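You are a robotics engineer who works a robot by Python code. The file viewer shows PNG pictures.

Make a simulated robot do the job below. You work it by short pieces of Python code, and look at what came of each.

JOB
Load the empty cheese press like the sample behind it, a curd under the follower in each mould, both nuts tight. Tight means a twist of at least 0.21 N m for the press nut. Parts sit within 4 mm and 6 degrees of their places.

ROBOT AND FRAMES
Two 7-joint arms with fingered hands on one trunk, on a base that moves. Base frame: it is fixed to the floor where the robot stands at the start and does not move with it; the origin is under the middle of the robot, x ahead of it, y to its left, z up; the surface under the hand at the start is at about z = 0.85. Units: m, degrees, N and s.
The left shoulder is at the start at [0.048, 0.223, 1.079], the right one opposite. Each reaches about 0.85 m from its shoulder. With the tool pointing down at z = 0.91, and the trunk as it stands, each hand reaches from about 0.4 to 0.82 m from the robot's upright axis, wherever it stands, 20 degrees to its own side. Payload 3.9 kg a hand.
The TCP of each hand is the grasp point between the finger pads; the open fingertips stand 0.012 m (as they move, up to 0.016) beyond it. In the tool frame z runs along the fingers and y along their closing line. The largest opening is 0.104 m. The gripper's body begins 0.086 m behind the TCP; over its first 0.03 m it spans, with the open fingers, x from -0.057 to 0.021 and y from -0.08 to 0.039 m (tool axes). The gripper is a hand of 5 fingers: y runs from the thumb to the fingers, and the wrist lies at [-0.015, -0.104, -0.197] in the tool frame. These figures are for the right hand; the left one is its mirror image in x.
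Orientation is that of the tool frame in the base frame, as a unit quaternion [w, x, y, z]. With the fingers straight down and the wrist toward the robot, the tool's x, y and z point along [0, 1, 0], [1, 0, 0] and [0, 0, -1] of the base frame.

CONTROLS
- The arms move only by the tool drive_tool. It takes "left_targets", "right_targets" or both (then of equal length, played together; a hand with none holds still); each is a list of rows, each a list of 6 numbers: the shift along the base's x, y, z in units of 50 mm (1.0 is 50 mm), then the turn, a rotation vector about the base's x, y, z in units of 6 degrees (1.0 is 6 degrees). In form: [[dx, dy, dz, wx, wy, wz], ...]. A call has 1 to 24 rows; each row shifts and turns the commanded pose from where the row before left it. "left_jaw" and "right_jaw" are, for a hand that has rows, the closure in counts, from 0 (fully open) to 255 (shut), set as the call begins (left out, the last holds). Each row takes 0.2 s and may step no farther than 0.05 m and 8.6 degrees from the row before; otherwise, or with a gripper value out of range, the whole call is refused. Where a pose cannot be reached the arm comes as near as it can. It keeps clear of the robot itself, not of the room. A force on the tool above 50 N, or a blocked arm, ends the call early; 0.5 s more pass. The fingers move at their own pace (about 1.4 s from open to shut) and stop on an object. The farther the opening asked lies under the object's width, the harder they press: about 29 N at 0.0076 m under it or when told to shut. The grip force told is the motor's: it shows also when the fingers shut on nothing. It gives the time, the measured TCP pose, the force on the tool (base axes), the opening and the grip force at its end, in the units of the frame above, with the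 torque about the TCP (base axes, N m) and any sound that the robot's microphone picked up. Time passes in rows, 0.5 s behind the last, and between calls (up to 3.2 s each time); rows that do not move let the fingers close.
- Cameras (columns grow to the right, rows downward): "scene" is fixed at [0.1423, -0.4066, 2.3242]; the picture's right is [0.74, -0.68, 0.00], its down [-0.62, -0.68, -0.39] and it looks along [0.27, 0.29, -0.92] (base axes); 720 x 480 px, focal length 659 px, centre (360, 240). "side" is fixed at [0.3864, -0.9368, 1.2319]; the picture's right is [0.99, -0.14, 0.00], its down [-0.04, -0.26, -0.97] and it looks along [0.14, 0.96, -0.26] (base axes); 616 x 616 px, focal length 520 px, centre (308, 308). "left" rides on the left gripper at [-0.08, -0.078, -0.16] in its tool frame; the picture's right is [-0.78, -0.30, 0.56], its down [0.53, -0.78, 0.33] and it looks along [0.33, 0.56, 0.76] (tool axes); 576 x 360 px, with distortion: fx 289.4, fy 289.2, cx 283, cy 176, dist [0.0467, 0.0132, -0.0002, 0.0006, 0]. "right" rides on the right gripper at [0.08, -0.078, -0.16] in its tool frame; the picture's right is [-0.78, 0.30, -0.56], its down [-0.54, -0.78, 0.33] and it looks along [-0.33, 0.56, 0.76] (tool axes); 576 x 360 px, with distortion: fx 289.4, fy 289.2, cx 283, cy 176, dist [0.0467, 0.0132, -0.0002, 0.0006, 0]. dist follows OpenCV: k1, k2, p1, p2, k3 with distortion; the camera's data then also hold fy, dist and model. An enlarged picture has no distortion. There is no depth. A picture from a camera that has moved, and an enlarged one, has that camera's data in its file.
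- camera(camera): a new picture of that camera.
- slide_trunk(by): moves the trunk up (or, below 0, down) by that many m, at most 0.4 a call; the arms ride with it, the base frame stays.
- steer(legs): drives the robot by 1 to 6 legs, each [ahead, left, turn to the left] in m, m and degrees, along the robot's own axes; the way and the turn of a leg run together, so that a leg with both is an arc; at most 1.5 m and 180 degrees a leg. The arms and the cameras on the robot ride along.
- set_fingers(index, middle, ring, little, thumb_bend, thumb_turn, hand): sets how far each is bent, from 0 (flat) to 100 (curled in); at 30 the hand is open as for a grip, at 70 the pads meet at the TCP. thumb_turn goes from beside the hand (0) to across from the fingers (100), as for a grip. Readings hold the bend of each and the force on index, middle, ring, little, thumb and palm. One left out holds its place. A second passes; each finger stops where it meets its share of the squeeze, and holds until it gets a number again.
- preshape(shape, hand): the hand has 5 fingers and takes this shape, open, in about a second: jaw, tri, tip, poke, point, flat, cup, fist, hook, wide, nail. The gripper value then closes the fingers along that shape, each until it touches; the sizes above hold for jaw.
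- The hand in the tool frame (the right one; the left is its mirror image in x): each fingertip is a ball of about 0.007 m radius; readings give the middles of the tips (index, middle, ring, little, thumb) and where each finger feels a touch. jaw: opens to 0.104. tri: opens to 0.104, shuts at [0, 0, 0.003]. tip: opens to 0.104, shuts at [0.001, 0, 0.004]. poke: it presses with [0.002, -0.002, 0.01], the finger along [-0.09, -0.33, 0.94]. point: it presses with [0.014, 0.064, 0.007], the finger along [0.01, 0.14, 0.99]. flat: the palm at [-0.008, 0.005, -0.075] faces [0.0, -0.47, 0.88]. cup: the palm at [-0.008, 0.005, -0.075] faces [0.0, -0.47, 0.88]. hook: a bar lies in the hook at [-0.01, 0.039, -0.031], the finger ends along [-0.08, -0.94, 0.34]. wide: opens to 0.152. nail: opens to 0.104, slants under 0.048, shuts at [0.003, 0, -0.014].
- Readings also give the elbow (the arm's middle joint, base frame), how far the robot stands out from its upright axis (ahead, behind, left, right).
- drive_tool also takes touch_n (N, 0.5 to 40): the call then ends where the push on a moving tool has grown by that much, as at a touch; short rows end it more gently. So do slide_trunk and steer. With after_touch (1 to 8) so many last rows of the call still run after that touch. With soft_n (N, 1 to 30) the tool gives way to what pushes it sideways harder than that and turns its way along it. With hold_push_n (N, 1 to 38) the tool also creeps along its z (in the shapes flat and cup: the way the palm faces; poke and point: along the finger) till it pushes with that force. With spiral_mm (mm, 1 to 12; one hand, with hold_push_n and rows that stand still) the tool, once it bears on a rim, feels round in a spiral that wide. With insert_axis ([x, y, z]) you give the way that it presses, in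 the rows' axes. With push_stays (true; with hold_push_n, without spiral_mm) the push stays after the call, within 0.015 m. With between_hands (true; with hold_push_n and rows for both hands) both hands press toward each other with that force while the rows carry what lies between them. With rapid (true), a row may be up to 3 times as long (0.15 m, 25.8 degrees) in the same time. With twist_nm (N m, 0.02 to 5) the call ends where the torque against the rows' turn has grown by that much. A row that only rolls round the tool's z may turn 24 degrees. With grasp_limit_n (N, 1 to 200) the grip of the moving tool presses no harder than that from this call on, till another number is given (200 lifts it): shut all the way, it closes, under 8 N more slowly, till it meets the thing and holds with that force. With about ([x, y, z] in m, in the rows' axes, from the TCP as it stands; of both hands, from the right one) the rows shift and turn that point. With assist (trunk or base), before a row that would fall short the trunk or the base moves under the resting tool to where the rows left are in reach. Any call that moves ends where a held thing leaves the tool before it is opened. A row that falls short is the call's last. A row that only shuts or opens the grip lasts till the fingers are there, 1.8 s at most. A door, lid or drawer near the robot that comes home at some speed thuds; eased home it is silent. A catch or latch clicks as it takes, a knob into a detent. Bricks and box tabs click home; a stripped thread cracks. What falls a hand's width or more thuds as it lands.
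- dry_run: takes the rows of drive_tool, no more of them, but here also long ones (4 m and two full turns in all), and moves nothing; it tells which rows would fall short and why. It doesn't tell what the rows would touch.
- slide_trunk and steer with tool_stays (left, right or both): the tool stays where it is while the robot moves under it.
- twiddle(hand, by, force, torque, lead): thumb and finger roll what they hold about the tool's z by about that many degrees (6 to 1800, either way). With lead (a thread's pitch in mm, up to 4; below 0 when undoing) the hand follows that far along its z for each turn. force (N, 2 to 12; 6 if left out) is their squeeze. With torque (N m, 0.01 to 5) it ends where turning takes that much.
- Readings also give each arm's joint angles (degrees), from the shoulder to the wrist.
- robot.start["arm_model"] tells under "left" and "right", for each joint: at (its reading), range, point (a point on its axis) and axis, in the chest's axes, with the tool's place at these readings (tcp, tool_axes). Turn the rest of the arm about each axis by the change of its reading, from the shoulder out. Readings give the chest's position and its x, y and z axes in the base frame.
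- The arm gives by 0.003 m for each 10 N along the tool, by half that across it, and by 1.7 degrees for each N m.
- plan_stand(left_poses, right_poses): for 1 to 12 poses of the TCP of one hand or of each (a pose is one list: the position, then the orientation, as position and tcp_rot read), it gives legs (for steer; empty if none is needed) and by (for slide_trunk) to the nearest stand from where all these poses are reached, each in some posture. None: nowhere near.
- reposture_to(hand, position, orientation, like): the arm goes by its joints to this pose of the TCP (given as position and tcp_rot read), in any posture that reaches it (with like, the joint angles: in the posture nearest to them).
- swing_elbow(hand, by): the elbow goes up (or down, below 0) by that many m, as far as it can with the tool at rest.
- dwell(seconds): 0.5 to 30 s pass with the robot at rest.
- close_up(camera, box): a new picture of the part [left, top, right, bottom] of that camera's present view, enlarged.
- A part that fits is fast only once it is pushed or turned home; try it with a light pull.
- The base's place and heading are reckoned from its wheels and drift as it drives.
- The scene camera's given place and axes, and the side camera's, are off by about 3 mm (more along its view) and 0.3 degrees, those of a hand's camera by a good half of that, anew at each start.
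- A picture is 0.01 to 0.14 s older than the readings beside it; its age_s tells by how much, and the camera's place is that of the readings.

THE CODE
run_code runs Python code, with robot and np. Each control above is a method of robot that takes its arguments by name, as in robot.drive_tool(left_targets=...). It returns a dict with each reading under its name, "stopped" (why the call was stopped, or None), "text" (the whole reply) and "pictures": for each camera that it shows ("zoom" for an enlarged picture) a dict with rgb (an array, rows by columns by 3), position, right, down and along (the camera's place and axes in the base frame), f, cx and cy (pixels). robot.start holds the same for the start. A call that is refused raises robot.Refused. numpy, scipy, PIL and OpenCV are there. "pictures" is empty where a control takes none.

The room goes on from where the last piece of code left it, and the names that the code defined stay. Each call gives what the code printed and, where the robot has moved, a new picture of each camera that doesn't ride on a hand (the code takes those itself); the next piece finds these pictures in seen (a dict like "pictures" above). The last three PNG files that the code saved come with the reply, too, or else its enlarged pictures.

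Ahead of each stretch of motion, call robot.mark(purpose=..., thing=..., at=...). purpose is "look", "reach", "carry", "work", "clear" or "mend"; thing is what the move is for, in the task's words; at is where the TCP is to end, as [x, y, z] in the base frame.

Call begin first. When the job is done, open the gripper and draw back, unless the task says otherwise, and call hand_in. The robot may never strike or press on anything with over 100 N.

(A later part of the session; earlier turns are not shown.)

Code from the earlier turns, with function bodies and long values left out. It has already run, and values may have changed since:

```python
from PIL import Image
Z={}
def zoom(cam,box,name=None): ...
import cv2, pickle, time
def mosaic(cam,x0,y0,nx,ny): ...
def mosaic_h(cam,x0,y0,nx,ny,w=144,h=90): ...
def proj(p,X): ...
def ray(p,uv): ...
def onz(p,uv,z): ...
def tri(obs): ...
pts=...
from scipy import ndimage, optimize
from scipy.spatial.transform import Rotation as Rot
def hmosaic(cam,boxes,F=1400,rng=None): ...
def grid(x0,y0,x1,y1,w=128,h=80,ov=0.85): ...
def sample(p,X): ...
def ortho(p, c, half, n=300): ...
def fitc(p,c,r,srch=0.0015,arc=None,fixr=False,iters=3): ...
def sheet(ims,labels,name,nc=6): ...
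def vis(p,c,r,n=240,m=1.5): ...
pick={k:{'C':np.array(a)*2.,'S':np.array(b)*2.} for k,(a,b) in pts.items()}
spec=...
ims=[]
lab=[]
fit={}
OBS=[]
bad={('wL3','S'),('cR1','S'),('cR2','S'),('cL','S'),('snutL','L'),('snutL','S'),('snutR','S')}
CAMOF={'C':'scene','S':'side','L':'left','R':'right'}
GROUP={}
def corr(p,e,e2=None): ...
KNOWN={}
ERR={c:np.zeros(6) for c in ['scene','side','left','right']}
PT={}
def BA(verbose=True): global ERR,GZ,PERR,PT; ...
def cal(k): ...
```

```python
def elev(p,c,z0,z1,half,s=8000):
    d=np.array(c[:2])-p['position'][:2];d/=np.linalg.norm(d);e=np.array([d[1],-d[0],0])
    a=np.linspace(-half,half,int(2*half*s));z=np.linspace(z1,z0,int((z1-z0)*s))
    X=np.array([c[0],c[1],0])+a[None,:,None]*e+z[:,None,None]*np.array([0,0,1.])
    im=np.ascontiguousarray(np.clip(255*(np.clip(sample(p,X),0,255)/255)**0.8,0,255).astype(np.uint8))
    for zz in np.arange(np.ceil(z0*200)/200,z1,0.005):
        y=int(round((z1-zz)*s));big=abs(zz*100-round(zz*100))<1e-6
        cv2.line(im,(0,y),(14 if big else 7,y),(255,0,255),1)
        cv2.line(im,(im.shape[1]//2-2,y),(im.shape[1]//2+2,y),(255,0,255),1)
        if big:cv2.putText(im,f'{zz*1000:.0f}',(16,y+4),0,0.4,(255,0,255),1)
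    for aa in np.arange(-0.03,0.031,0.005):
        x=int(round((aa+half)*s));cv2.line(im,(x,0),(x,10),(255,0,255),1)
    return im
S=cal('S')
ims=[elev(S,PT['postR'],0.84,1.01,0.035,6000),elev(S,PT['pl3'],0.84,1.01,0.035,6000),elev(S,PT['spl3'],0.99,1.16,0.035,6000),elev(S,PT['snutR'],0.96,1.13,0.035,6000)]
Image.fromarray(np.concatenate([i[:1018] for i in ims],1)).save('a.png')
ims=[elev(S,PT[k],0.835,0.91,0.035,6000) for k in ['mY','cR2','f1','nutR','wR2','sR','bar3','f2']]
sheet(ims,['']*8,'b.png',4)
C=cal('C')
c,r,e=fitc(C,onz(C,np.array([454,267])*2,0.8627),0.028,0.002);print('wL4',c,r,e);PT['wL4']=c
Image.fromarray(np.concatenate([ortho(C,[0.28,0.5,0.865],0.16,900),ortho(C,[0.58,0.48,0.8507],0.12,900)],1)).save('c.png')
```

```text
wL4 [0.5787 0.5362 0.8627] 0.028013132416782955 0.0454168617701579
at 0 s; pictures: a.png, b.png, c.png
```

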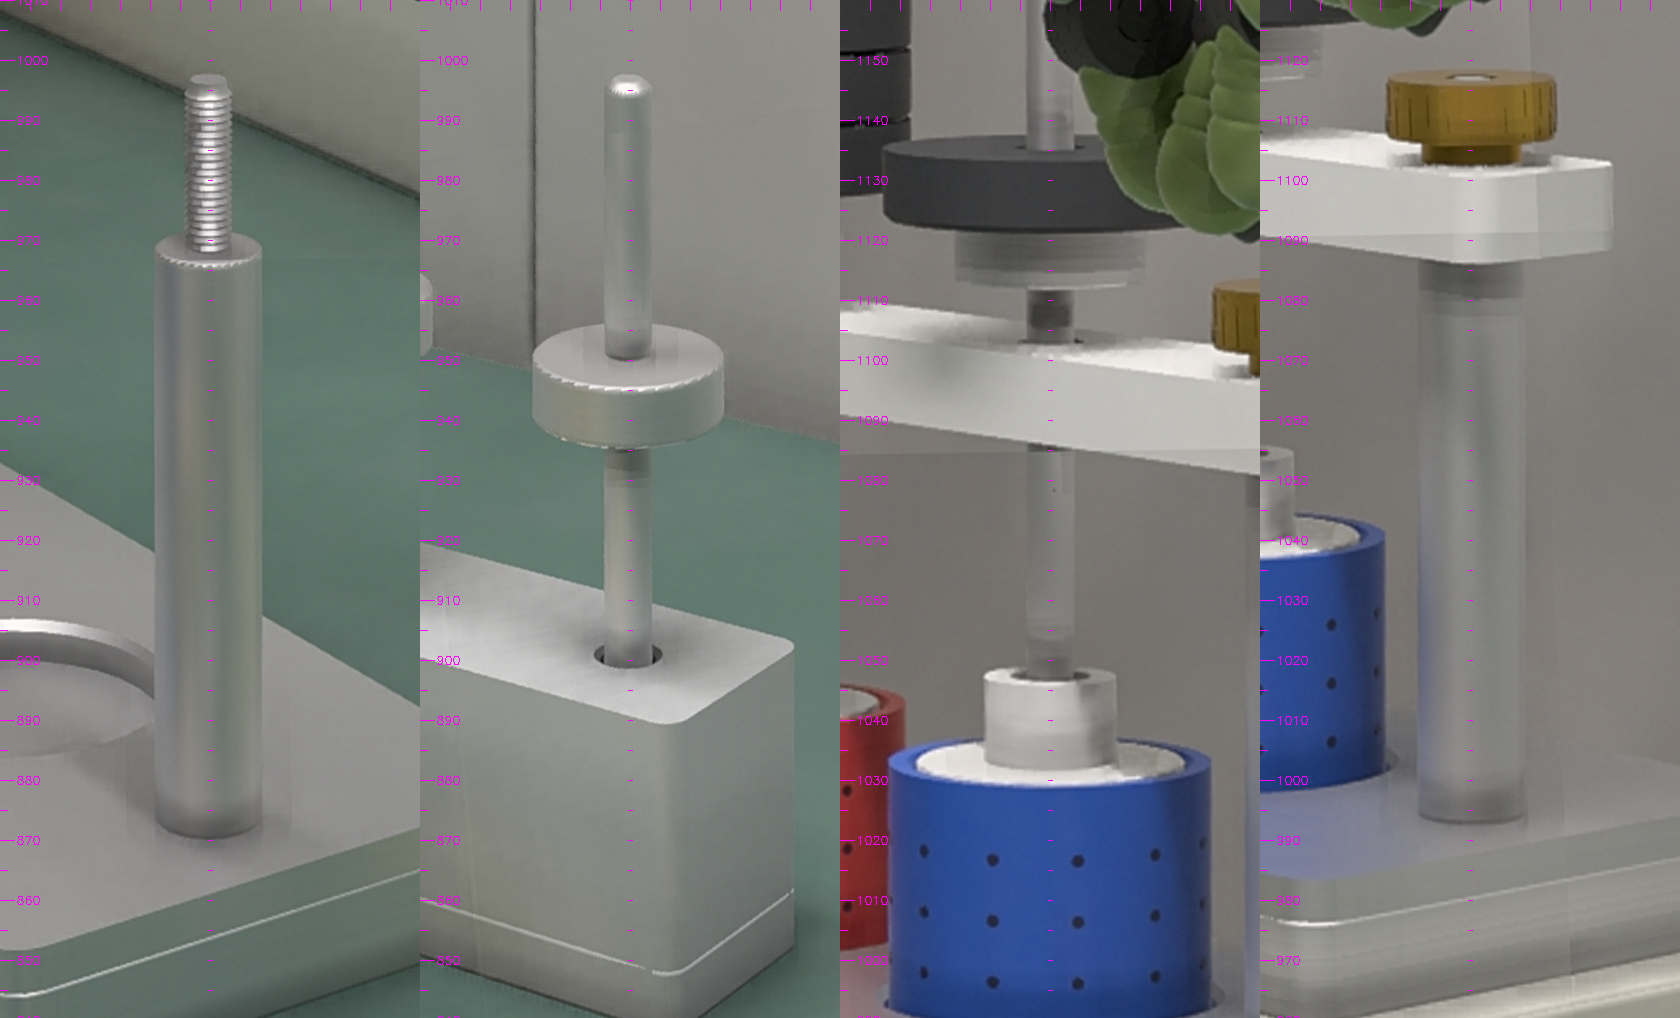

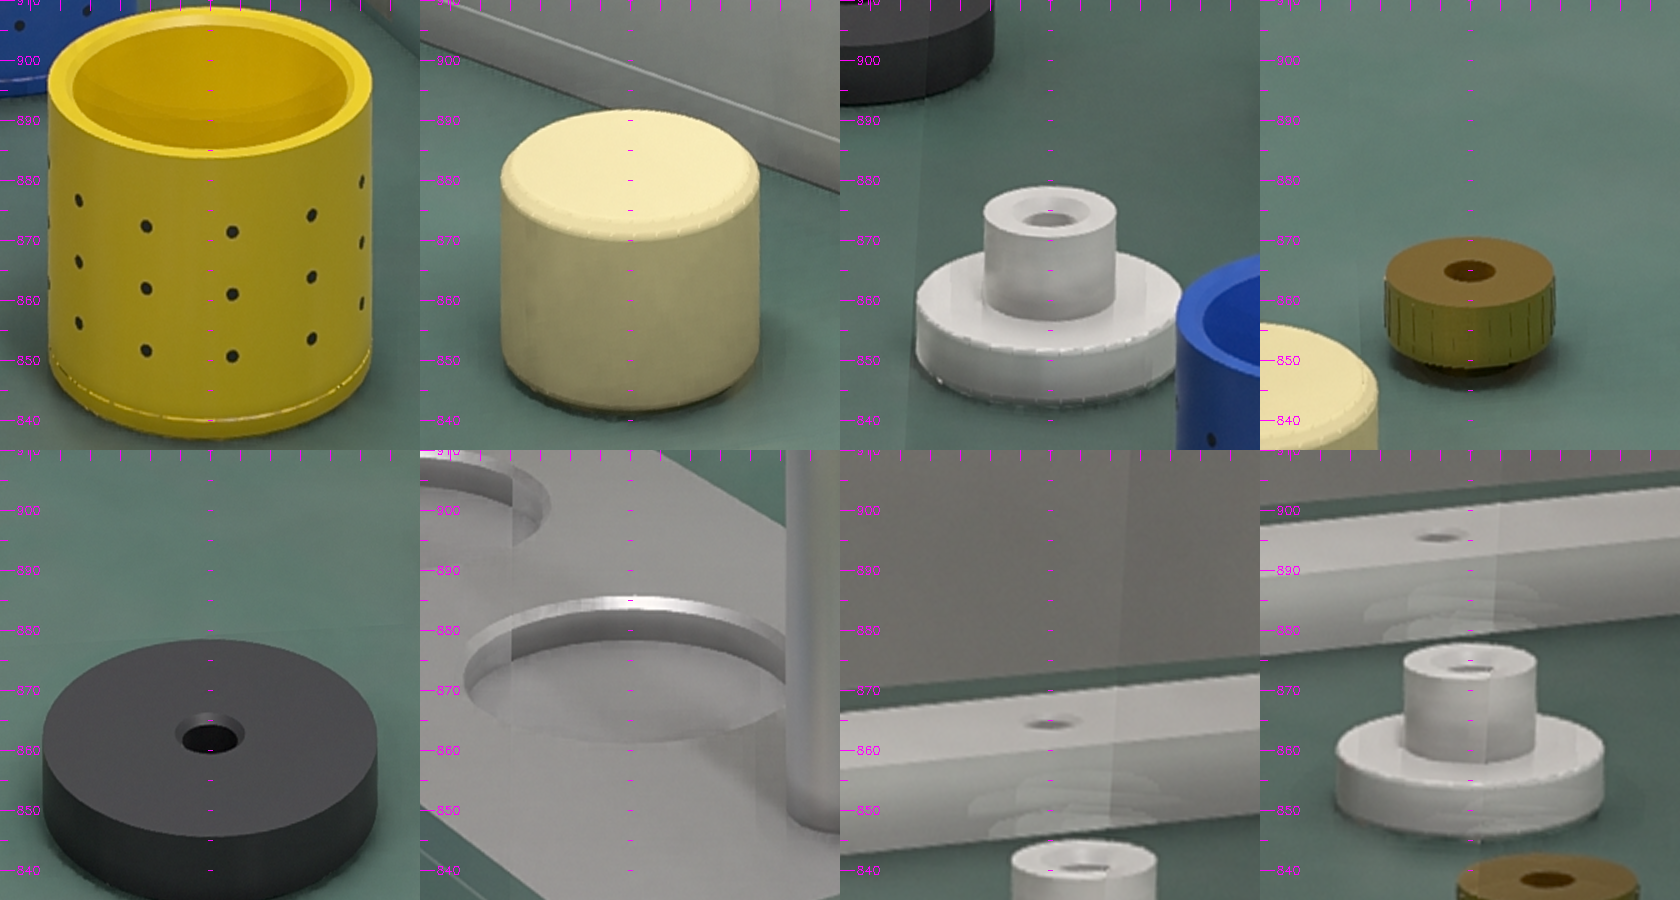

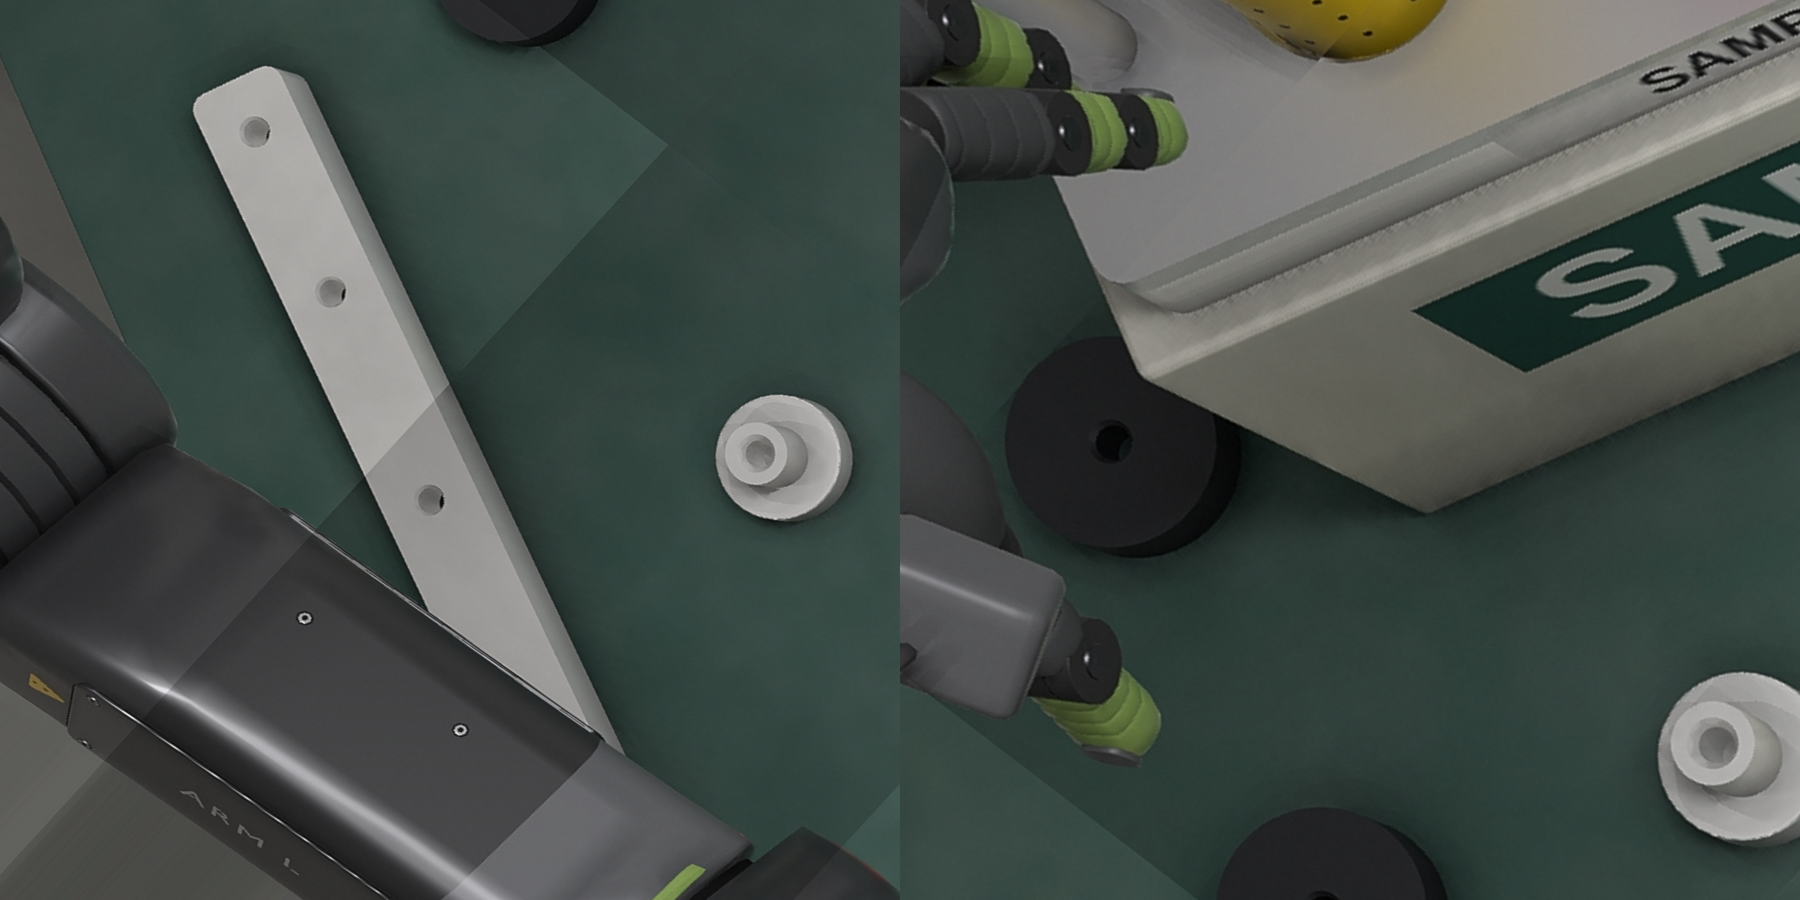

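```python
AM=robot.start['arm_model']
R0=np.array([[0,1,0],[1,0,0],[0,0,-1.]])
def Rt(yaw,tilt=0,roll=0):
    # yaw about z (left positive); tilt>0: fingers point forward
    return Rot.from_euler('z',yaw,degrees=True).as_matrix()@Rot.from_euler('y',-tilt,degrees=True).as_matrix()@Rot.from_euler('x',roll,degrees=True).as_matrix()@R0
def quat(R):
    q=Rot.from_matrix(R).as_quat();return [float(q[3]),float(q[0]),float(q[1]),float(q[2])]
def q2R(q): return Rot.from_quat([q[1],q[2],q[3],q[0]]).as_matrix()
def pose(p,R): return [float(v) for v in p]+quat(R)
r=robot.plan_stand(right_poses=[pose([0.825,-0.255,0.95],Rt(0))]);print(r)
r=robot.dry_run(right_targets=[[(0.328-0.5745)/.05,(0.0+0.1343)/.05,(0.87-1.167)/.05,0,0,4]]);print(r)
r=robot.plan_stand(left_poses=[pose([0.219,0.253,0.89],Rt(0))]);print(r)
```

```text
{'stopped': None, 'text': 'legs: [[0.15, 0.0, 0.0], [0.0, 0.0, 15.0]]\nby: 0.0', 'legs': [[0.15, 0.0, 0.0], [0.0, 0.0, 15.0]], 'by': 0.0, 'pictures': {}}
{'stopped': None, 'text': 'every row is in reach\nright fingertips at the last pose, as now bent (base frame): [[0.377, 0.027, 0.869], [0.385, 0.012, 0.868], [0.392, -0.004, 0.872], [0.396, -0.018, 0.891], [0.273, -0.026, 0.87]]', 'every row is in reach': '', 'right fingertips at the last pose, as now bent (base frame)': [[0.377, 0.027, 0.869], [0.385, 0.012, 0.868], [0.392, -0.004, 0.872], [0.396, -0.018, 0.891], [0.273, -0.026, 0.87]], 'pictures': {}}
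{'stopped': None, 'text': 'legs: [[-0.15, -0.075, 0.0]]\nby: 0.0', 'legs': [[-0.15, -0.075, 0.0]], 'by': 0.0, 'pictures': {}}
at 0 s; pictures: scene, side
```

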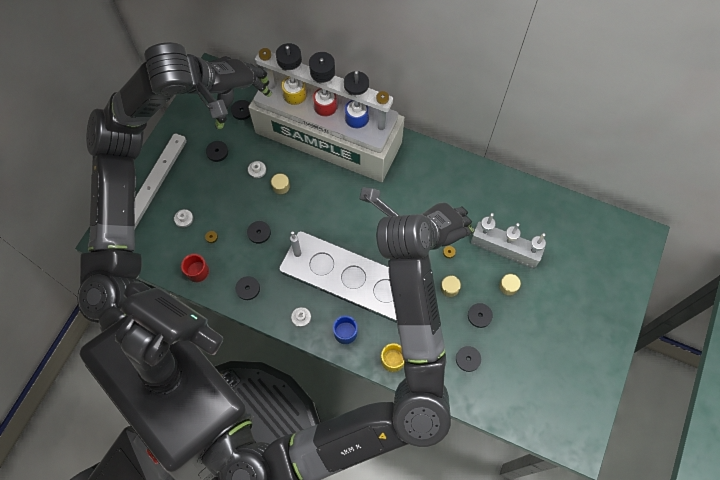

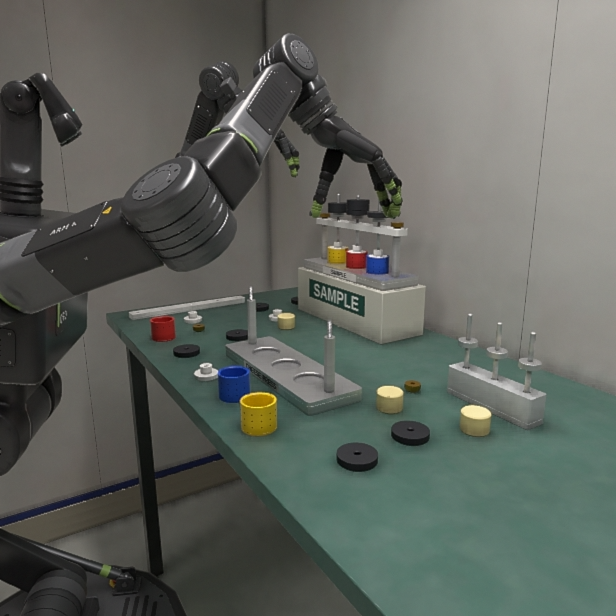

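```python
def rotm(a,t):
    K=np.array([[0,-a[2],a[1]],[a[2],0,-a[0]],[-a[1],a[0],0]]);return np.eye(3)+np.sin(t)*K+(1-np.cos(t))*K@K
ARM={}
for h in ['left','right']:
    m=AM[h];ax=np.array(m['axis']);ax/=np.linalg.norm(ax,axis=1)[:,None]
    ARM[h]=dict(q0=np.radians(m['at']),rng=np.radians(m['range']),pt=np.array(m['point']),ax=ax,tcp=np.array(m['tcp']),R=np.array(m['tool_axes']).T)
def chest_of(r): return np.array(r['chest position']),np.array(r['chest axes']).T
CH0=chest_of(robot.start)
def FK(h,q,ch):
    A=ARM[h];R=ch[1].copy();t=ch[0].copy();P=[];W=[]
    for i in range(7):
        P.append(R@A['pt'][i]+t);W.append(R@A['ax'][i])
        Ri=rotm(A['ax'][i],q[i]-A['q0'][i]);t=R@(A['pt'][i]-Ri@A['pt'][i])+t;R=R@Ri
    return R@A['tcp']+t,R@A['R'],np.array(P),np.array(W)
def IK(h,p,R,q,ch,n=60,nul=0.0):
    A=ARM[h];q=q.copy();lo,hi=A['rng'].T;mid=(lo+hi)/2
    for it in range(n):
        x,Rx,P,W=FK(h,q,ch)
        e=np.r_[p-x,0.3*Rot.from_matrix(R@Rx.T).as_rotvec()]
        if np.linalg.norm(e)<3e-4 and (nul==0 or it>15):break
        J=np.concatenate([np.cross(W,x-P).T,0.3*W.T])
        act=np.ones(7)
        for _ in range(2):
            Ja=J*act;Jp=Ja.T@np.linalg.inv(Ja@Ja.T+1e-4*np.eye(6));dq=Jp@e
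            if nul and it<15:
                g=-((q-mid)/((hi-lo)/2))**5*act;dq+=nul*(np.eye(7)-Jp@Ja)@g
            act=np.where(((q<=lo+1e-6)&(dq<0))|((q>=hi-1e-6)&(dq>0)),0,act)
        dq*=min(1,0.3/max(1e-9,np.abs(dq).max()));q=np.clip(q+dq,lo,hi)
    return q,np.linalg.norm(e)
def margin(h,q):
    lo,hi=ARM[h]['rng'].T;return np.degrees(np.minimum(q-lo,hi-q))
for h in ARM: print(FK(h,ARM[h]['q0'],CH0)[0],robot.start[h+'_position']);print(FK(h,ARM[h]['q0'],CH0)[2])
def table(h,items,ch,yaws,tilt=0):
    print(h,' '*6,' '.join(f'{y:4d}' for y in yaws))
    for n,p in items:
        out=[]
        for y in yaws:
            q,e=IK(h,np.array(p),Rt(y,tilt),ARM[h]['q0'],ch,nul=0.5)
            m=margin(h,q)
            out.append(f'{min(m.min(),99):2.0f}j{m.argmin()+1}' if e<1e-3 else '   .')
        print(f'{n:12s}',' '.join(out))
def it(n,z): return (f'{n}@{z}',[PT[n][0],PT[n][1],z])
IL=[it('mR',.885),it('cL',.88),it('f2',.87),it('f3',.87),it('bar3',.86),it('nutL',.86),it('wL1',.86),it('wL2',.86),it('wL3',.86),it('wL4',.86),it('sL',.9),it('sM',.9),it('sM',1.02),it('postL',1.01),it('sL',1.07),it('sM',1.07)]
IR=[it('mY',.885),it('mB',.885),it('cR1',.88),it('cR2',.88),it('f1',.87),it('nutR',.86),it('wR1',.86),it('wR2',.86),it('wL1',.86),it('pl1',.945),it('pl3',.945),it('pl3',1.0),it('sL',.9),it('sR',.9),it('postR',1.01),it('sL',1.08),it('sR',1.08)]
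t=time.time()
table('left',IL,CH0,range(-90,91,15));table('right',IR,CH0,range(-90,91,15));print(time.time()-t)
```

```text
[0.4748 0.3032 1.2251] [0.4768, 0.3036, 1.2233]
[[0.0479 0.1537 1.0787]
 [0.0479 0.2232 1.0788]
 [0.1084 0.2965 1.104 ]
 [0.2555 0.4571 1.1785]
 [0.3004 0.4229 1.2597]
 [0.3701 0.3182 1.4223]
 [0.4033 0.3181 1.3784]]
[ 0.572  -0.1362  1.1696] [0.5745, -0.1343, 1.167]
[[ 0.0479 -0.1534  1.0788]
 [ 0.048  -0.2229  1.0787]
 [ 0.1314 -0.2663  1.1074]
 [ 0.3308 -0.3513  1.1849]
 [ 0.3852 -0.2954  1.2455]
 [ 0.4676 -0.1513  1.3668]
 [ 0.5007 -0.1512  1.3229]]
left         -90  -75  -60  -45  -30  -15    0   15   30   45   60   75   90
mR@0.885        .    .    .    .    .    .    .    .    .    .    .    .    .
cL@0.88      28j6 36j6 45j6 42j4 36j4 31j4 28j4 27j4 25j6 18j6 14j6 11j6 10j6
f2@0.87      27j4 23j4 18j4 13j4  7j4  2j4    .    .    .    .    .    .    .
f3@0.87      24j6 33j6 43j6 47j4 41j4 35j4 31j4 28j4 28j4 22j6 15j6 10j6  8j6
bar3@0.86    26j6 34j6 33j2 28j2 24j2 20j2 17j4 12j4  8j4  5j4  3j4  4j4  7j4
nutL@0.86    17j4 13j4  8j4  2j4    .    .    .    .    .    .    .    .    .
wL1@0.86      3j4    .    .    .    .    .    .    .    .    .  0j7  0j7  0j7
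wL2@0.86     30j4 24j4 18j4 12j4  7j4  3j4  1j4  1j4  3j4  6j4 10j6 11j6  1j7
wL3@0.86     17j6 27j6 40j6 48j5 49j4 43j4 37j4 33j4 30j4 30j4 24j6 15j6  8j6
wL4@0.86        .    .    . 32j4 44j6 53j6 58j6 56j6 50j6 42j6 33j6 25j6 19j6
sL@0.9       39j4 33j4 27j4 23j4 20j4 18j4 19j4 22j4 20j6 19j6 18j6 14j7  7j7
sM@0.9       42j6 45j4 39j4 35j4 32j4 32j4 29j6 24j6 21j6 18j6 16j6 13j6 10j6
sM@1.02      34j6 39j6 41j6 40j6 37j6 33j6 28j6 24j6 20j6 16j6 12j6  8j6  3j6
postL@1.01   32j6 31j4 26j4 21j4 17j4 15j4 15j4 17j4 18j6 16j6 15j6 14j6 13j6
sL@1.07      29j6 34j6 36j6 33j4 30j4 29j4 25j6 21j6 18j6 14j6 11j6  8j6  5j6
sM@1.07      31j6 35j6 38j6 37j6 35j6 31j6 27j6 22j6 18j6 14j6  9j6  4j6  0j6
right         -90  -75  -60  -45  -30  -15    0   15   30   45   60   75   90
mY@0.885     14j6 15j6 16j6 12j4  8j4  6j4  6j4  8j4 11j4  3j7    .    .    .
mB@0.885     17j6 19j6 21j6 16j4 11j4  7j4  4j4  3j4  4j4  8j4 11j7    .    .
cR1@0.88     12j6 18j6 24j6 29j6 36j6 43j6 47j5 29j7  5j7    .    .    .    .
cR2@0.88        .    . 23j4 39j4 47j3 38j7 17j7    .    .    .    .    .    .
f1@0.87      15j2 15j2 16j2 18j2 17j4 12j4  8j4  5j4  4j4  5j4  7j4 12j4    .
nutR@0.86       .    . 22j2 30j2 36j2 41j2 45j2 25j7  0j7    .    .    .    .
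wR1@0.86     16j6 22j6 27j6 33j6 41j6 42j5 38j7 15j7    .    .    .    .    .
wR2@0.86     14j6 18j6 22j6 28j6 35j6 35j4 37j4 16j7    .    .    .    .    .
wL1@0.86        .    .    .    .  0j2  0j2  4j2  9j2 15j2 19j4 19j4 21j4 19j7
pl1@0.945       .    .    .    .    .    .  7j7    .    .    .    .    .    .
pl3@0.945       .    .    .    .    .    .    .    .    .    .    .    .    .
pl3@1.0         .    .    .    .    .    .    .    .    .    .    .    .    .
sL@0.9        6j2  8j2 11j2 15j2 19j2 24j2 30j2 32j4 32j4 33j4 22j7    .    .
sR@0.9       12j6 16j6 19j6 23j6 27j6 31j6 30j4 30j4 32j4 15j7    .    .    .
postR@1.01    7j6 12j6 16j6 19j6 24j6 29j6 35j6 39j4 20j7  0j7    .    .    .
sL@1.08       0j6  2j6  8j6 13j6 18j6 23j6 28j6 33j6 38j6 33j7 14j7    .    .
sR@1.08       2j6  7j6 12j6 16j6 20j6 25j6 30j6 34j6 28j7  9j7    .    .    .
4.9506988525390625
at 0 s; pictures: none, as the robot has not moved
```

```python
ST=robot.start
def cur(h,r=None):
    r=r or ST
    return np.array(r[h+'_position']),q2R(r[h+'_tcp_rot'])
def longrows(h,ws):
    p,R=cur(h);rows=[]
    for p2,R2 in ws:
        p2=np.array(p2,float)
        rows.append(list((p2-p)/.05)+list(np.degrees(Rot.from_matrix(R2@R.T).as_rotvec())/6));p,R=p2,R2
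    return [[float(v) for v in r] for r in rows]
def dry(h,ws):
    return robot.dry_run(**{h+'_targets':longrows(h,ws)})['text'].split('\n'+h+' fingertips')[0]
def P3(n,z): return np.array([PT[n][0],PT[n][1],z])
for n,z,y in [('mR',.885,0),('mR',.885,-45),('mR',.885,-80),('nutL',.86,0),('nutL',.86,-45),('wL1',.86,-60),('f2',.87,0)]:
    print(n,y,dry('left',[(P3(n,1.0),Rt(y)),(P3(n,z),Rt(y))]))
for n,z,y in [('pl1',.945,0),('pl2',.945,0),('pl3',.945,0),('pl3',1.0,-5),('mY',.885,23)]:
    print(n,y,dry('right',[(P3(n,1.05),Rt(y)),(P3(n,z),Rt(y))]))
print(robot.plan_stand(left_poses=[pose(P3('mR',.885),Rt(0)),pose(P3('wL4',.86),Rt(23)),pose(P3('sM',.9),Rt(23)),pose(P3('wL1',.86),Rt(0))],right_poses=[pose(P3('pl3',.95),Rt(0)),pose(P3('sL',.9),Rt(23)),pose(P3('mB',.885),Rt(23))])['text'])
```

```text
mR 0 left hand would fall short: row 1, 2 (row 1: joint 4 at its end (1 is at the shoulder); short by 0.095 m and 0.0 degrees; no clear posture reaches the last pose from here; it does with the base 0.0 m ahead and -0.1 to the left and the trunk moved by -0.15; with assist the robot looks for a place from which the rows are in reach)
mR -45 left hand would fall short: row 1, 2 (row 1: joint 4 at its end (1 is at the shoulder); short by 0.051 m and 6.0 degrees; the last pose is in reach with the trunk moved by 0.15 m; with assist the robot looks for a place from which the rows are in reach)
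mR -80 left hand would fall short: row 2 (row 2: joint 4 at its end (1 is at the shoulder); short by 0.087 m and 0.0 degrees; the last pose is in reach with the trunk moved by 0.1 m; with assist the robot looks for a place from which the rows are in reach)
nutL 0 left hand would fall short: row 1, 2 (row 1: joint 4 at its end (1 is at the shoulder); short by 0.029 m and 0.0 degrees; the last pose is in reach with the trunk moved by 0.15 m; with assist the robot looks for a place from which the rows are in reach)
nutL -45 every row is in reach
wL1 -60 left hand would fall short: row 1, 2 (row 1: joint 4 at its end (1 is at the shoulder); short by 0.012 m and 2.0 degrees; the last pose is in reach with the trunk moved by 0.1 m; with assist the robot looks for a place from which the rows are in reach)
f2 0 left hand would fall short: row 2 (row 2: joint 4 at its end (1 is at the shoulder); short by 0.098 m and 0.0 degrees; the last pose is in reach with the trunk moved by 0.05 m; with assist the robot looks for a place from which the rows are in reach)
pl1 0 right hand would fall short: row 1, 2 (row 1: the arm is stretched; short by 0.028 m and 0.0 degrees; another posture of the arm reaches the last pose; with assist the robot looks for a place from which the rows are in reach)
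pl2 0 right hand would fall short: row 1, 2 (row 1: joint 7 at its end (1 is at the shoulder); short by 0.056 m and 0.0 degrees; the last pose is in reach with the trunk moved by -0.1 m; with assist the robot looks for a place from which the rows are in reach)
pl3 0 right hand would fall short: row 1, 2 (row 1: joint 7 at its end (1 is at the shoulder); short by 0.095 m and 0.0 degrees; no clear posture reaches the last pose from here; it does with the base 0.1 m ahead and 0.0 to the left; with assist the robot looks for a place from which the rows are in reach)
pl3 -5 right hand would fall short: row 1, 2 (row 1: joint 7 at its end (1 is at the shoulder); short by 0.091 m and 1.0 degrees; no clear posture reaches the last pose from here; it does with the base 0.1 m ahead and 0.0 to the left; with assist the robot looks for a place from which the rows are in reach)
mY 23 every row is in reach
legs: None
by: None
at 0 s; pictures: scene, side
```

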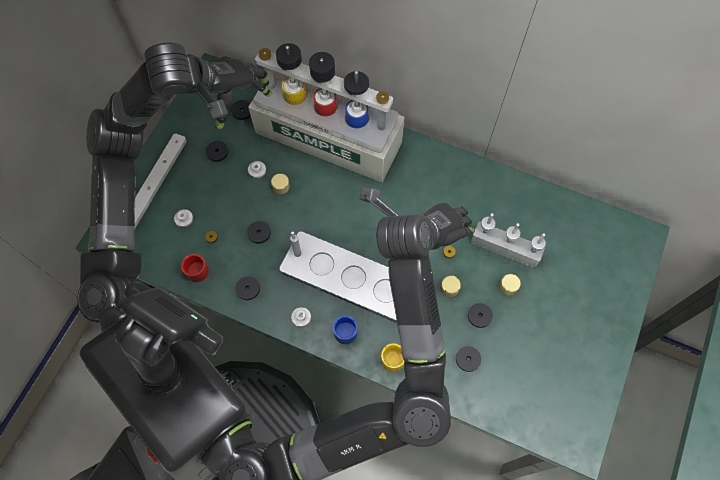

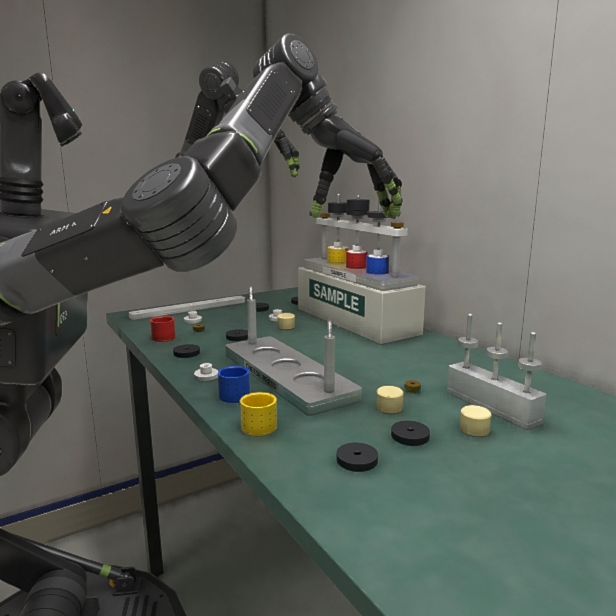

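```python
d=PT['sL'][:2]-PT['sR'][:2];d/=np.linalg.norm(d)
TH=np.degrees(np.arctan2(-d[0],d[1]));print('press normal yaw',TH)
Vv=np.array([d[0],d[1],0]);Uu=np.array([d[1],-d[0],0])
def uv_(X): return np.array([X@Uu,X@Vv,X[2]])
sc=corr(robot.start['pictures']['scene'],ERR['scene']);sd=corr(robot.start['pictures']['side'],ERR['side'])
for n,px,z in [('wall bottom',(0,420),0),('wall bottom',(78,322),0),('table FL',(77,244),.85),('table BL',(204,53),.85),('table BR',(668,227),.85),('table front',(590,479),.85),('backwall floor',(660,350),0),('other table',(672,479),.85)]:
    print(n,uv_(onz(sc,px,z)))
for px in [(0,548),(110,512)]: print('side wall',uv_(onz(sd,px,0)))
print('corner',uv_(tri([(sc,(140,44)),(sd,(270,230))])[0]), 'seam',uv_(tri([(sc,(486,155)),(sd,(520,358))])[0]))
for k in PT: print(k,uv_(PT[k]))
# hand outline in the tool frame
p,R=cur('right');s=3000
ys=np.linspace(-.15,.1,750);zs=np.linspace(-.22,.03,750)
ims=[]
for x in [-0.045,0.0]:
    X=p+x*R[:,0]+ys[None,:,None]*R[:,1]+zs[:,None,None]*R[:,2]
    pz=corr(zoom('side',[260,50,440,230]),ERR['side'])
    im=np.ascontiguousarray(np.clip(255*(np.clip(sample(pz,X),0,255)/255)**0.6,0,255).astype(np.uint8))
    for y in np.arange(-.14,.1,.02):
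        for z in np.arange(-.22,.03,.02): cv2.circle(im,(int((y+.15)*s),int((z+.22)*s)),3 if abs(y)+abs(z)<1e-6 else 1,(255,0,255),-1)
    for t_ in ST['right_fingertips']:
        w=p+R@np.array(t_);dd=w-pz['position'];tt=((p+x*R[:,0]-pz['position'])@R[:,0])/(dd@R[:,0]);w=R.T@(pz['position']+tt*dd-p)
        cv2.circle(im,(int((w[1]+.15)*s),int((w[2]+.22)*s)),21,(0,255,255),1)
    ims.append(im)
Image.fromarray(np.concatenate(ims,1)).save('a.png')
```

```text
press normal yaw 23.610638276596895
wall bottom [-0.2535  0.8304  0.    ]
wall bottom [0.1491 0.7791 0.    ]
table FL [0.2466 0.4476 0.85  ]
table BL [0.8714 0.4459 0.85  ]
table BR [ 0.871  -0.8493  0.85  ]
table front [ 0.2318 -0.839   0.85  ]
backwall floor [ 0.9059 -1.1798  0.    ]
other table [ 0.3018 -0.9965  0.85  ]
side wall [-0.1201  0.7948  0.    ]
side wall [0.2355 0.7962 0.    ]
corner [0.7399 0.4824 1.038 ] seam [ 0.8868 -0.3782  0.8493]
bar1 [0.5876 0.3644 0.865 ]
bar2 [0.5251 0.3629 0.865 ]
bar3 [0.4434 0.3598 0.865 ]
cL [0.5858 0.0644 0.8807]
cR1 [ 0.5058 -0.4185  0.8807]
cR2 [ 0.566  -0.5434  0.8807]
f1 [ 0.3005 -0.1309  0.8748]
f2 [0.409  0.2421 0.8748]
f3 [0.6026 0.1406 0.8748]
mB [ 0.3098 -0.239   0.8968]
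mR [0.3024 0.1442 0.8968]
mY [ 0.2953 -0.3624  0.8968]
nutL [0.3916 0.1541 0.8647]
nutR [ 0.588  -0.3849  0.8647]
pl1 [ 0.6539 -0.4436  0.9955]
pl2 [ 0.6537 -0.5039  0.9955]
pl3 [ 0.6536 -0.5642  0.9955]
postL [ 0.4337 -0.058   0.9958]
postR [ 0.4335 -0.349   0.9958]
sL [ 0.4333 -0.1217  0.8738]
sM [ 0.4333 -0.2037  0.8738]
sR [ 0.4333 -0.2858  0.8738]
snutL [0.7632 0.1615 1.1171]
snutR [ 0.7633 -0.1286  1.1171]
spl1 [0.7638 0.0988 1.1682]
spl2 [0.7631 0.0166 1.1682]
spl3 [ 0.7635 -0.0655  1.1682]
wL1 [0.3125 0.0143 0.8627]
wL2 [0.4507 0.0561 0.8627]
wL3 [0.6083 0.2584 0.8627]
wR1 [ 0.4712 -0.5059  0.8627]
wR2 [ 0.3654 -0.5165  0.8627]
wL4 [0.745  0.2595 0.8627]
at 0 s; pictures: a.png
```

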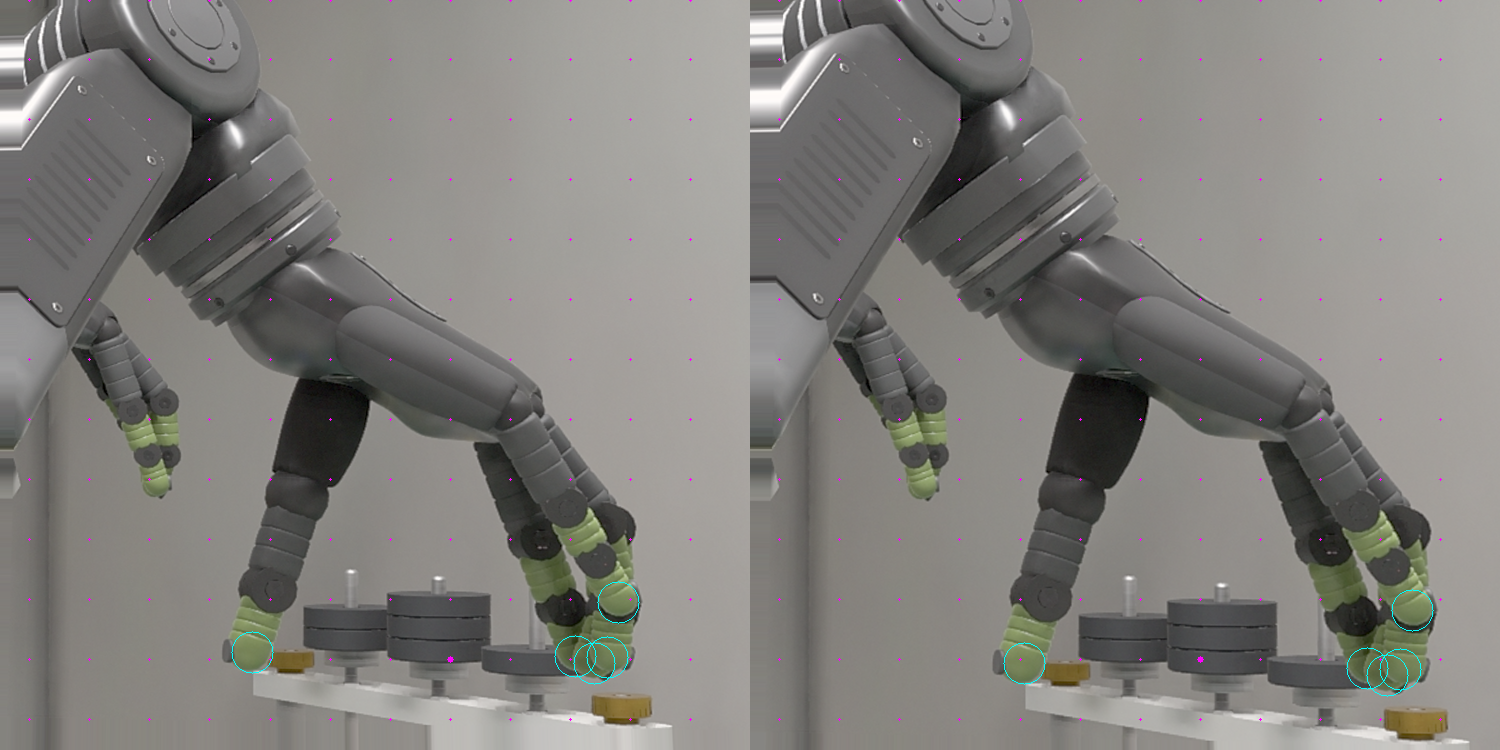

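```python
def chest_at(u0,v0,hd,dz=0.1,pitch=5):
    Rz=Rot.from_euler('z',TH+hd,degrees=True).as_matrix()
    return u0*Uu+v0*Vv+Rz@np.array([0.005,0.001,1.0834+dz]),Rz@Rot.from_euler('y',pitch,degrees=True).as_matrix()
def mm(h,n,z,ds,ch):
    best=(-9,None)
    for dl in ds:
        q,e=IK(h,P3(n,z),Rt(TH+dl),ARM[h]['q0'],ch,n=40,nul=0.5)
        if e<1e-3:
            m=margin(h,q);m[3]=min(144-np.degrees(q[3]),np.degrees(q[3])-15)
            if m.min()>best[0]:best=(m.min(),dl,m.argmin()+1)
    return best
TA=[('left','mR',.89,[-60,-30]),('left','f3',.87,[-15]),('left','cL',.88,[-15]),('left','bar3',.86,[-88]),('left','sM',1.03,[0]),('left','postL',1.0,[0]),('left','sM',.9,[-30]),('left','nutL',.86,[-30,0]),
    ('right','mY',.89,[0,25]),('right','mB',.89,[25]),('right','f1',.87,[25]),('right','cR2',.88,[-20,0]),('right','nutR',.86,[0]),('right','sL',.9,[25]),('right','sR',.9,[25]),('right','postR',1.0,[0])]
TB=[('right','pl3',.945,[-25,-10]),('right','pl3',1.0,[-25,-10]),('right','pl1',.945,[-10]),('right','sL',1.09,[0,25]),('right','sR',1.09,[0]),('right','wR2',.86,[-20,0,20]),('left','wL4',.86,[0,-15]),('left','wL1',.86,[-60,-30]),('left','wL2',.86,[-30]),('left','sL',1.06,[-20]),('left','sM',1.06,[-20])]
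t=time.time()
def search(T,us,vs,hds,dz):
    out=[]
    for u0 in us:
        for v0 in vs:
            for hd in hds:
                ch=chest_at(u0,v0,hd,dz)
                ms=[mm(h,n,z,ds,ch) for h,n,z,ds in T]
                o=np.argsort([m[0] for m in ms])[:3]
                out.append((ms[o[0]][0]+0.2*ms[o[1]][0],u0,v0,hd,[(T[i][1],round(ms[i][0]),ms[i][-1] and int(ms[i][-1])) for i in o]))
    out.sort(key=lambda a:-a[0])
    for o in out[:6]:print(o[1:])
search(TA,[-.16,-.11,-.06],[-.16,-.08,0],[-23.6,-10,0],0.1);print(time.time()-t)
```

```text
(-0.06, -0.16, -10, [('mY', 10, 4), ('mB', 15, 4), ('mR', 18, 4)])
(-0.06, -0.08, -10, [('mR', 10, 4), ('mB', 12, 4), ('mY', 14, 4)])
(-0.11, -0.08, -10, [('nutR', 8, 7), ('cR2', 15, 7), ('mR', 19, 4)])
(-0.11, -0.08, 0, [('bar3', 8, 4), ('mB', 14, 4), ('mY', 16, 4)])
(-0.06, -0.16, -23.6, [('postL', 7, 4), ('sL', 14, 2), ('mR', 14, 4)])
(-0.06, 0, -10, [('mR', 5, 4), ('cR2', 9, 7), ('nutR', 9, 7)])
3.975377321243286
at 0 s; pictures: none, as the robot has not moved
```

```python
t=time.time()
search(TB,[-.06,-.02,.02,.06],[-.2,-.14,-.08,0],[-12,0,10],0.1);print(time.time()-t)
```

```text
(0.02, 0, 0, [('wL1', 7, 4), ('sR', 13, 4), ('sM', 13, 2)])
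(0.02, -0.14, 0, [('wL1', 2, 4), ('sR', 12, 4), ('wL4', 13, 4)])
(-0.02, -0.14, -12, [('wL1', 2, 4), ('wL4', 14, 4), ('sL', 17, 4)])
(0.02, -0.08, 0, [('wL1', 2, 4), ('sR', 11, 4), ('wL2', 20, 4)])
(-0.02, -0.08, -12, [('wL1', 1, 4), ('pl3', 13, 4), ('pl3', 14, 4)])
(0.06, 0, 0, [('wL1', 1, 4), ('sR', 6, 4), ('sL', 7, 4)])
6.523784160614014
at 0 s; pictures: none, as the robot has not moved
```

```python
TA=[('left','mR',.89,[-60,-30]),('left','f3',.87,[-15]),('left','cL',.88,[-15]),('left','bar3',.86,[-88]),('left','bar3',.95,[-88]),('left','sM',1.03,[0]),('left','postL',1.0,[0]),('left','sM',.9,[-30]),('left','nutL',.86,[-30,0]),
    ('right','mY',.89,[-20,0,25]),('right','mB',.89,[0,25]),('right','f1',.87,[25]),('right','cR2',.88,[-35,-20,0]),('right','nutR',.86,[-20,0]),('right','sL',.9,[25]),('right','sR',.9,[25]),('right','postR',1.0,[0])]
TB=[('right','pl3',.945,[-25,-10]),('right','pl3',1.0,[-25,-10]),('right','pl1',.945,[-10]),('right','sL',1.09,[0,25]),('right','sR',1.09,[0]),('right','sR',1.0,[0]),('right','wR2',.86,[-20,0,20]),('left','wL4',.86,[0,-15]),('right','wL1',.86,[30,45,60]),('left','wL2',.86,[-30]),('left','sL',1.06,[-20]),('left','sM',1.06,[-20])]
for dz in [0.1,0.17]:
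    print('dz',dz)
    search(TA,[-.12,-.1,-.08,-.06],[-.2,-.16,-.12,-.08],[-15,-10,-5,0],dz)
    print()
    search(TB,[-.04,-.02,0,.02],[-.16,-.12,-.08,-.04,0],[-15,-10,-5,0],dz)
```

```text
dz 0.1
(-0.1, -0.08, -10, [('mR', 17, 4), ('bar3', 20, 6), ('mB', 20, 4)])
(-0.1, -0.12, -15, [('bar3', 17, 6), ('mR', 18, 4), ('nutR', 19, 4)])
(-0.1, -0.08, -5, [('mB', 16, 4), ('mY', 17, 4), ('bar3', 18, 6)])
(-0.08, -0.12, -10, [('mY', 15, 4), ('mR', 17, 4), ('mB', 17, 4)])
(-0.08, -0.12, -15, [('mR', 14, 4), ('mY', 19, 4), ('bar3', 20, 6)])
(-0.1, -0.12, -10, [('bar3', 14, 6), ('bar3', 18, 4), ('mY', 19, 4)])

(-0.02, -0.08, -10, [('pl3', 18, 7), ('pl3', 19, 4), ('wL2', 20, 4)])
(0, -0.08, -10, [('wL2', 16, 4), ('sR', 19, 4), ('sL', 22, 4)])
(0, -0.12, -10, [('wL2', 16, 4), ('sL', 17, 4), ('sR', 19, 4)])
(0, -0.04, -5, [('sR', 15, 4), ('sR', 19, 4), ('pl3', 19, 7)])
(0, -0.12, -5, [('sR', 15, 4), ('wL4', 17, 4), ('wR2', 19, 4)])
(0, -0.08, -5, [('sR', 15, 4), ('sR', 18, 4), ('wL2', 20, 4)])
dz 0.17
(-0.08, -0.12, -15, [('f1', 12, 5), ('mB', 17, 5), ('nutR', 20, 4)])
(-0.06, -0.16, -15, [('f1', 12, 5), ('bar3', 12, 4), ('mB', 13, 5)])
(-0.08, -0.12, -10, [('f1', 10, 5), ('mB', 14, 5), ('bar3', 16, 4)])
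(-0.06, -0.12, -15, [('f1', 10, 5), ('mB', 14, 5), ('mR', 17, 4)])
(-0.08, -0.08, -10, [('f1', 9, 5), ('mB', 17, 5), ('mR', 19, 4)])
(-0.08, -0.08, -15, [('cR2', 10, 4), ('f1', 12, 5), ('mR', 17, 4)])

(0, -0.08, -10, [('wL1', 18, 5), ('sR', 19, 4), ('sR', 20, 4)])
(0.02, -0.08, -10, [('sR', 15, 4), ('sR', 15, 4), ('wL1', 16, 5)])
(0, -0.04, -5, [('wL1', 15, 5), ('sR', 15, 4), ('sR', 16, 4)])
(0.02, -0.04, -10, [('wL1', 15, 5), ('sR', 15, 4), ('sR', 16, 4)])
(0, -0.12, -10, [('wL4', 14, 4), ('sL', 15, 4), ('wR2', 18, 5)])
(0.02, -0.08, -15, [('sL', 13, 4), ('wL2', 16, 4), ('wL1', 18, 5)])
at 0 s; pictures: none, as the robot has not moved
```

```python
LOG=[]
def rep(r,hs=('left','right')):
    global ST
    if 'left_position' in r or 'right_position' in r:
        ST={**ST,**{k:v for k,v in r.items() if k!='pictures'}}
    LOG.append(r['text'])
    print('t',r.get('time_s'),'stopped:',r['stopped'])
    known=('time_s','trunk','robot x','stands','chest','left_','right_')
    for l in r['text'].split('\n'):
        if not l.startswith(known):print('  >',l)
    for h in hs:
        p,R=cur(h);e=Rot.from_matrix(R@R0.T).as_euler('xyz',degrees=True)
        print(f' {h} p',p,'uv',uv_(p)[:2],'rpy',np.round(e-[0,0,TH],1),'F',ST[h+'_contact_force'],'T',ST[h+'_ft_torque'],'w',ST[h+'_grip_width'],'g',ST[h+'_grasp_force'],ST[h+'_finger forces'],'\n   q',ST[h+'_joint angles'],'elb',ST[h+'_elbow'])
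robot.mark(purpose='reach',thing='moulds',at=[0.53,-0.11,1.167])
r=robot.steer(legs=[[-0.0726,-0.1054,13.6]]);rep(r);print(r['text'])
r=robot.slide_trunk(by=0.11,tool_stays='both');rep(r);print(r['text'])
```

```text
t 1.7 stopped: None
 left p [0.3323 0.2921 1.2243] uv [0.4215 0.1346] rpy [  0.    0.  -10.1] F [0.0, -0.4, 0.0] T [0.04, 0.0, 0.05] w 0.1038 g 0.1 [0.0, 0.1, 0.0, 0.0, 0.0, 0.0] 
   q [120.3, 48.3, -53.1, 88.3, 78.7, -115.4, 34.4] elb [0.0832, 0.3939, 1.1789]
 right p [ 0.5302 -0.1114  1.1679] uv [ 0.4412 -0.3144] rpy [  0.    0.2 -10.1] F [-0.3, -0.9, 0.4] T [-0.02, 0.01, -0.02] w 0.1038 g 0.0 [0.0, 0.0, 0.0, 0.0, 0.1, 0.0] 
   q [116.5, 26.3, -64.0, 78.4, -109.9, 103.4, -133.9] elb [0.3428, -0.3778, 1.1839]
time_s: 1.7
left_position: [0.3323, 0.2921, 1.2243]
left_tcp_rot: [0.0, 0.619, 0.785, 0.0]
left_contact_force: [0.0, -0.4, 0.0]
left_ft_torque: [0.04, 0.0, 0.05]
left_grip_width: 0.1038
left_grasp_force: 0.1
left_shape: jaw
left_bend: [30.0, 30.0, 30.0, 30.0, 30.0, 97.0]
left_finger forces: [0.0, 0.1, 0.0, 0.0, 0.0, 0.0]
left_fingertips: [[-0.0054, 0.0579, 0.0034], [0.0116, 0.0593, 0.0037], [0.0279, 0.0598, 0.0002], [0.0429, 0.0577, -0.0187], [0.0006, -0.059, 0.0018]]
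left_joint angles: [120.3, 48.3, -53.1, 88.3, 78.7, -115.4, 34.4]
left_elbow: [0.0832, 0.3939, 1.1789]
right_position: [0.5302, -0.1114, 1.1679]
right_tcp_rot: [-0.001, 0.619, 0.786, -0.001]
right_contact_force: [-0.3, -0.9, 0.4]
right_ft_torque: [-0.02, 0.01, -0.02]
right_grip_width: 0.1038
right_grasp_force: 0.0
right_shape: jaw
right_bend: [30.0, 30.0, 30.0, 30.0, 30.0, 97.0]
right_finger forces: [0.0, 0.0, 0.0, 0.0, 0.1, 0.0]
right_fingertips: [[0.0067, 0.0578, 0.0034], [-0.0102, 0.0592, 0.0041], [-0.0276, 0.0581, 0.0008], [-0.0437, 0.0567, -0.0192], [-0.0007, -0.0586, 0.0011]]
right_joint angles: [116.5, 26.3, -64.0, 78.4, -109.9, 103.4, -133.9]
right_elbow: [0.3428, -0.3778, 1.1839]
trunk travel left (down, up): [-0.2, 0.191]
robot x, y, heading: [-0.0544, -0.1122, 13.6]
stands out: [0.649, 0.415, 0.535, 0.431]
chest position: [-0.0509, -0.1102, 1.083]
chest axes: [[0.9639, 0.231, -0.1324], [-0.2331, 0.9725, 0.0001], [0.1288, 0.0308, 0.9912]]
t 4.1 stopped: None
 left p [0.3336 0.2936 1.2229] uv [0.4233 0.1354] rpy [ -0.1   0.1 -10.1] F [0.6, 0.7, 0.0] T [0.01, 0.04, 0.0] w 0.1038 g 0.1 [0.0, 0.0, 0.1, 0.0, 0.0, 0.0] 
   q [99.6, 56.9, -56.6, 101.4, 76.5, -101.2, 38.7] elb [0.0321, 0.4103, 1.2311]
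 right p [ 0.5308 -0.1115  1.1672] uv [ 0.4417 -0.3148] rpy [ -0.1   0.3 -10.1] F [0.1, -0.8, -0.3] T [0.02, 0.02, -0.03] w 0.1038 g 0.1 [0.0, 0.0, 0.0, 0.1, 0.1, 0.1] 
   q [99.1, 30.7, -69.5, 86.3, -115.2, 92.5, -129.6] elb [0.3237, -0.4031, 1.2397]
time_s: 4.1
left_position: [0.3336, 0.2936, 1.2229]
left_tcp_rot: [0.0, 0.619, 0.786, -0.001]
left_contact_force: [0.6, 0.7, 0.0]
left_ft_torque: [0.01, 0.04, 0.0]
left_grip_width: 0.1038
left_grasp_force: 0.1
left_shape: jaw
left_bend: [30.0, 30.0, 30.0, 30.0, 30.0, 97.0]
left_finger forces: [0.0, 0.0, 0.1, 0.0, 0.0, 0.0]
left_fingertips: [[-0.0054, 0.0579, 0.0034], [0.0116, 0.0593, 0.0037], [0.0279, 0.0598, 0.0002], [0.0429, 0.0577, -0.0187], [0.0006, -0.059, 0.0018]]
left_joint angles: [99.6, 56.9, -56.6, 101.4, 76.5, -101.2, 38.7]
left_elbow: [0.0321, 0.4103, 1.2311]
right_position: [0.5308, -0.1115, 1.1672]
right_tcp_rot: [-0.001, 0.619, 0.786, -0.003]
right_contact_force: [0.1, -0.8, -0.3]
right_ft_torque: [0.02, 0.02, -0.03]
right_grip_width: 0.1038
right_grasp_force: 0.1
right_shape: jaw
right_bend: [30.0, 30.0, 30.0, 30.0, 30.0, 97.0]
right_finger forces: [0.0, 0.0, 0.0, 0.1, 0.1, 0.1]
right_fingertips: [[0.0067, 0.0578, 0.0034], [-0.0102, 0.0592, 0.0041], [-0.0276, 0.0581, 0.0008], [-0.0437, 0.0567, -0.0192], [-0.0007, -0.0586, 0.0011]]
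right_joint angles: [99.1, 30.7, -69.5, 86.3, -115.2, 92.5, -129.6]
right_elbow: [0.3237, -0.4031, 1.2397]
trunk travel left (down, up): [-0.31, 0.081]
robot x, y, heading: [-0.0544, -0.1122, 13.6]
stands out: [0.65, 0.362, 0.567, 0.45]
chest position: [-0.0797, -0.1158, 1.1944]
chest axes: [[0.9721, 0.233, -0.0279], [-0.2331, 0.9724, -0.0008], [0.0269, 0.0073, 0.9996]]
at 4 s; pictures: scene, side
```

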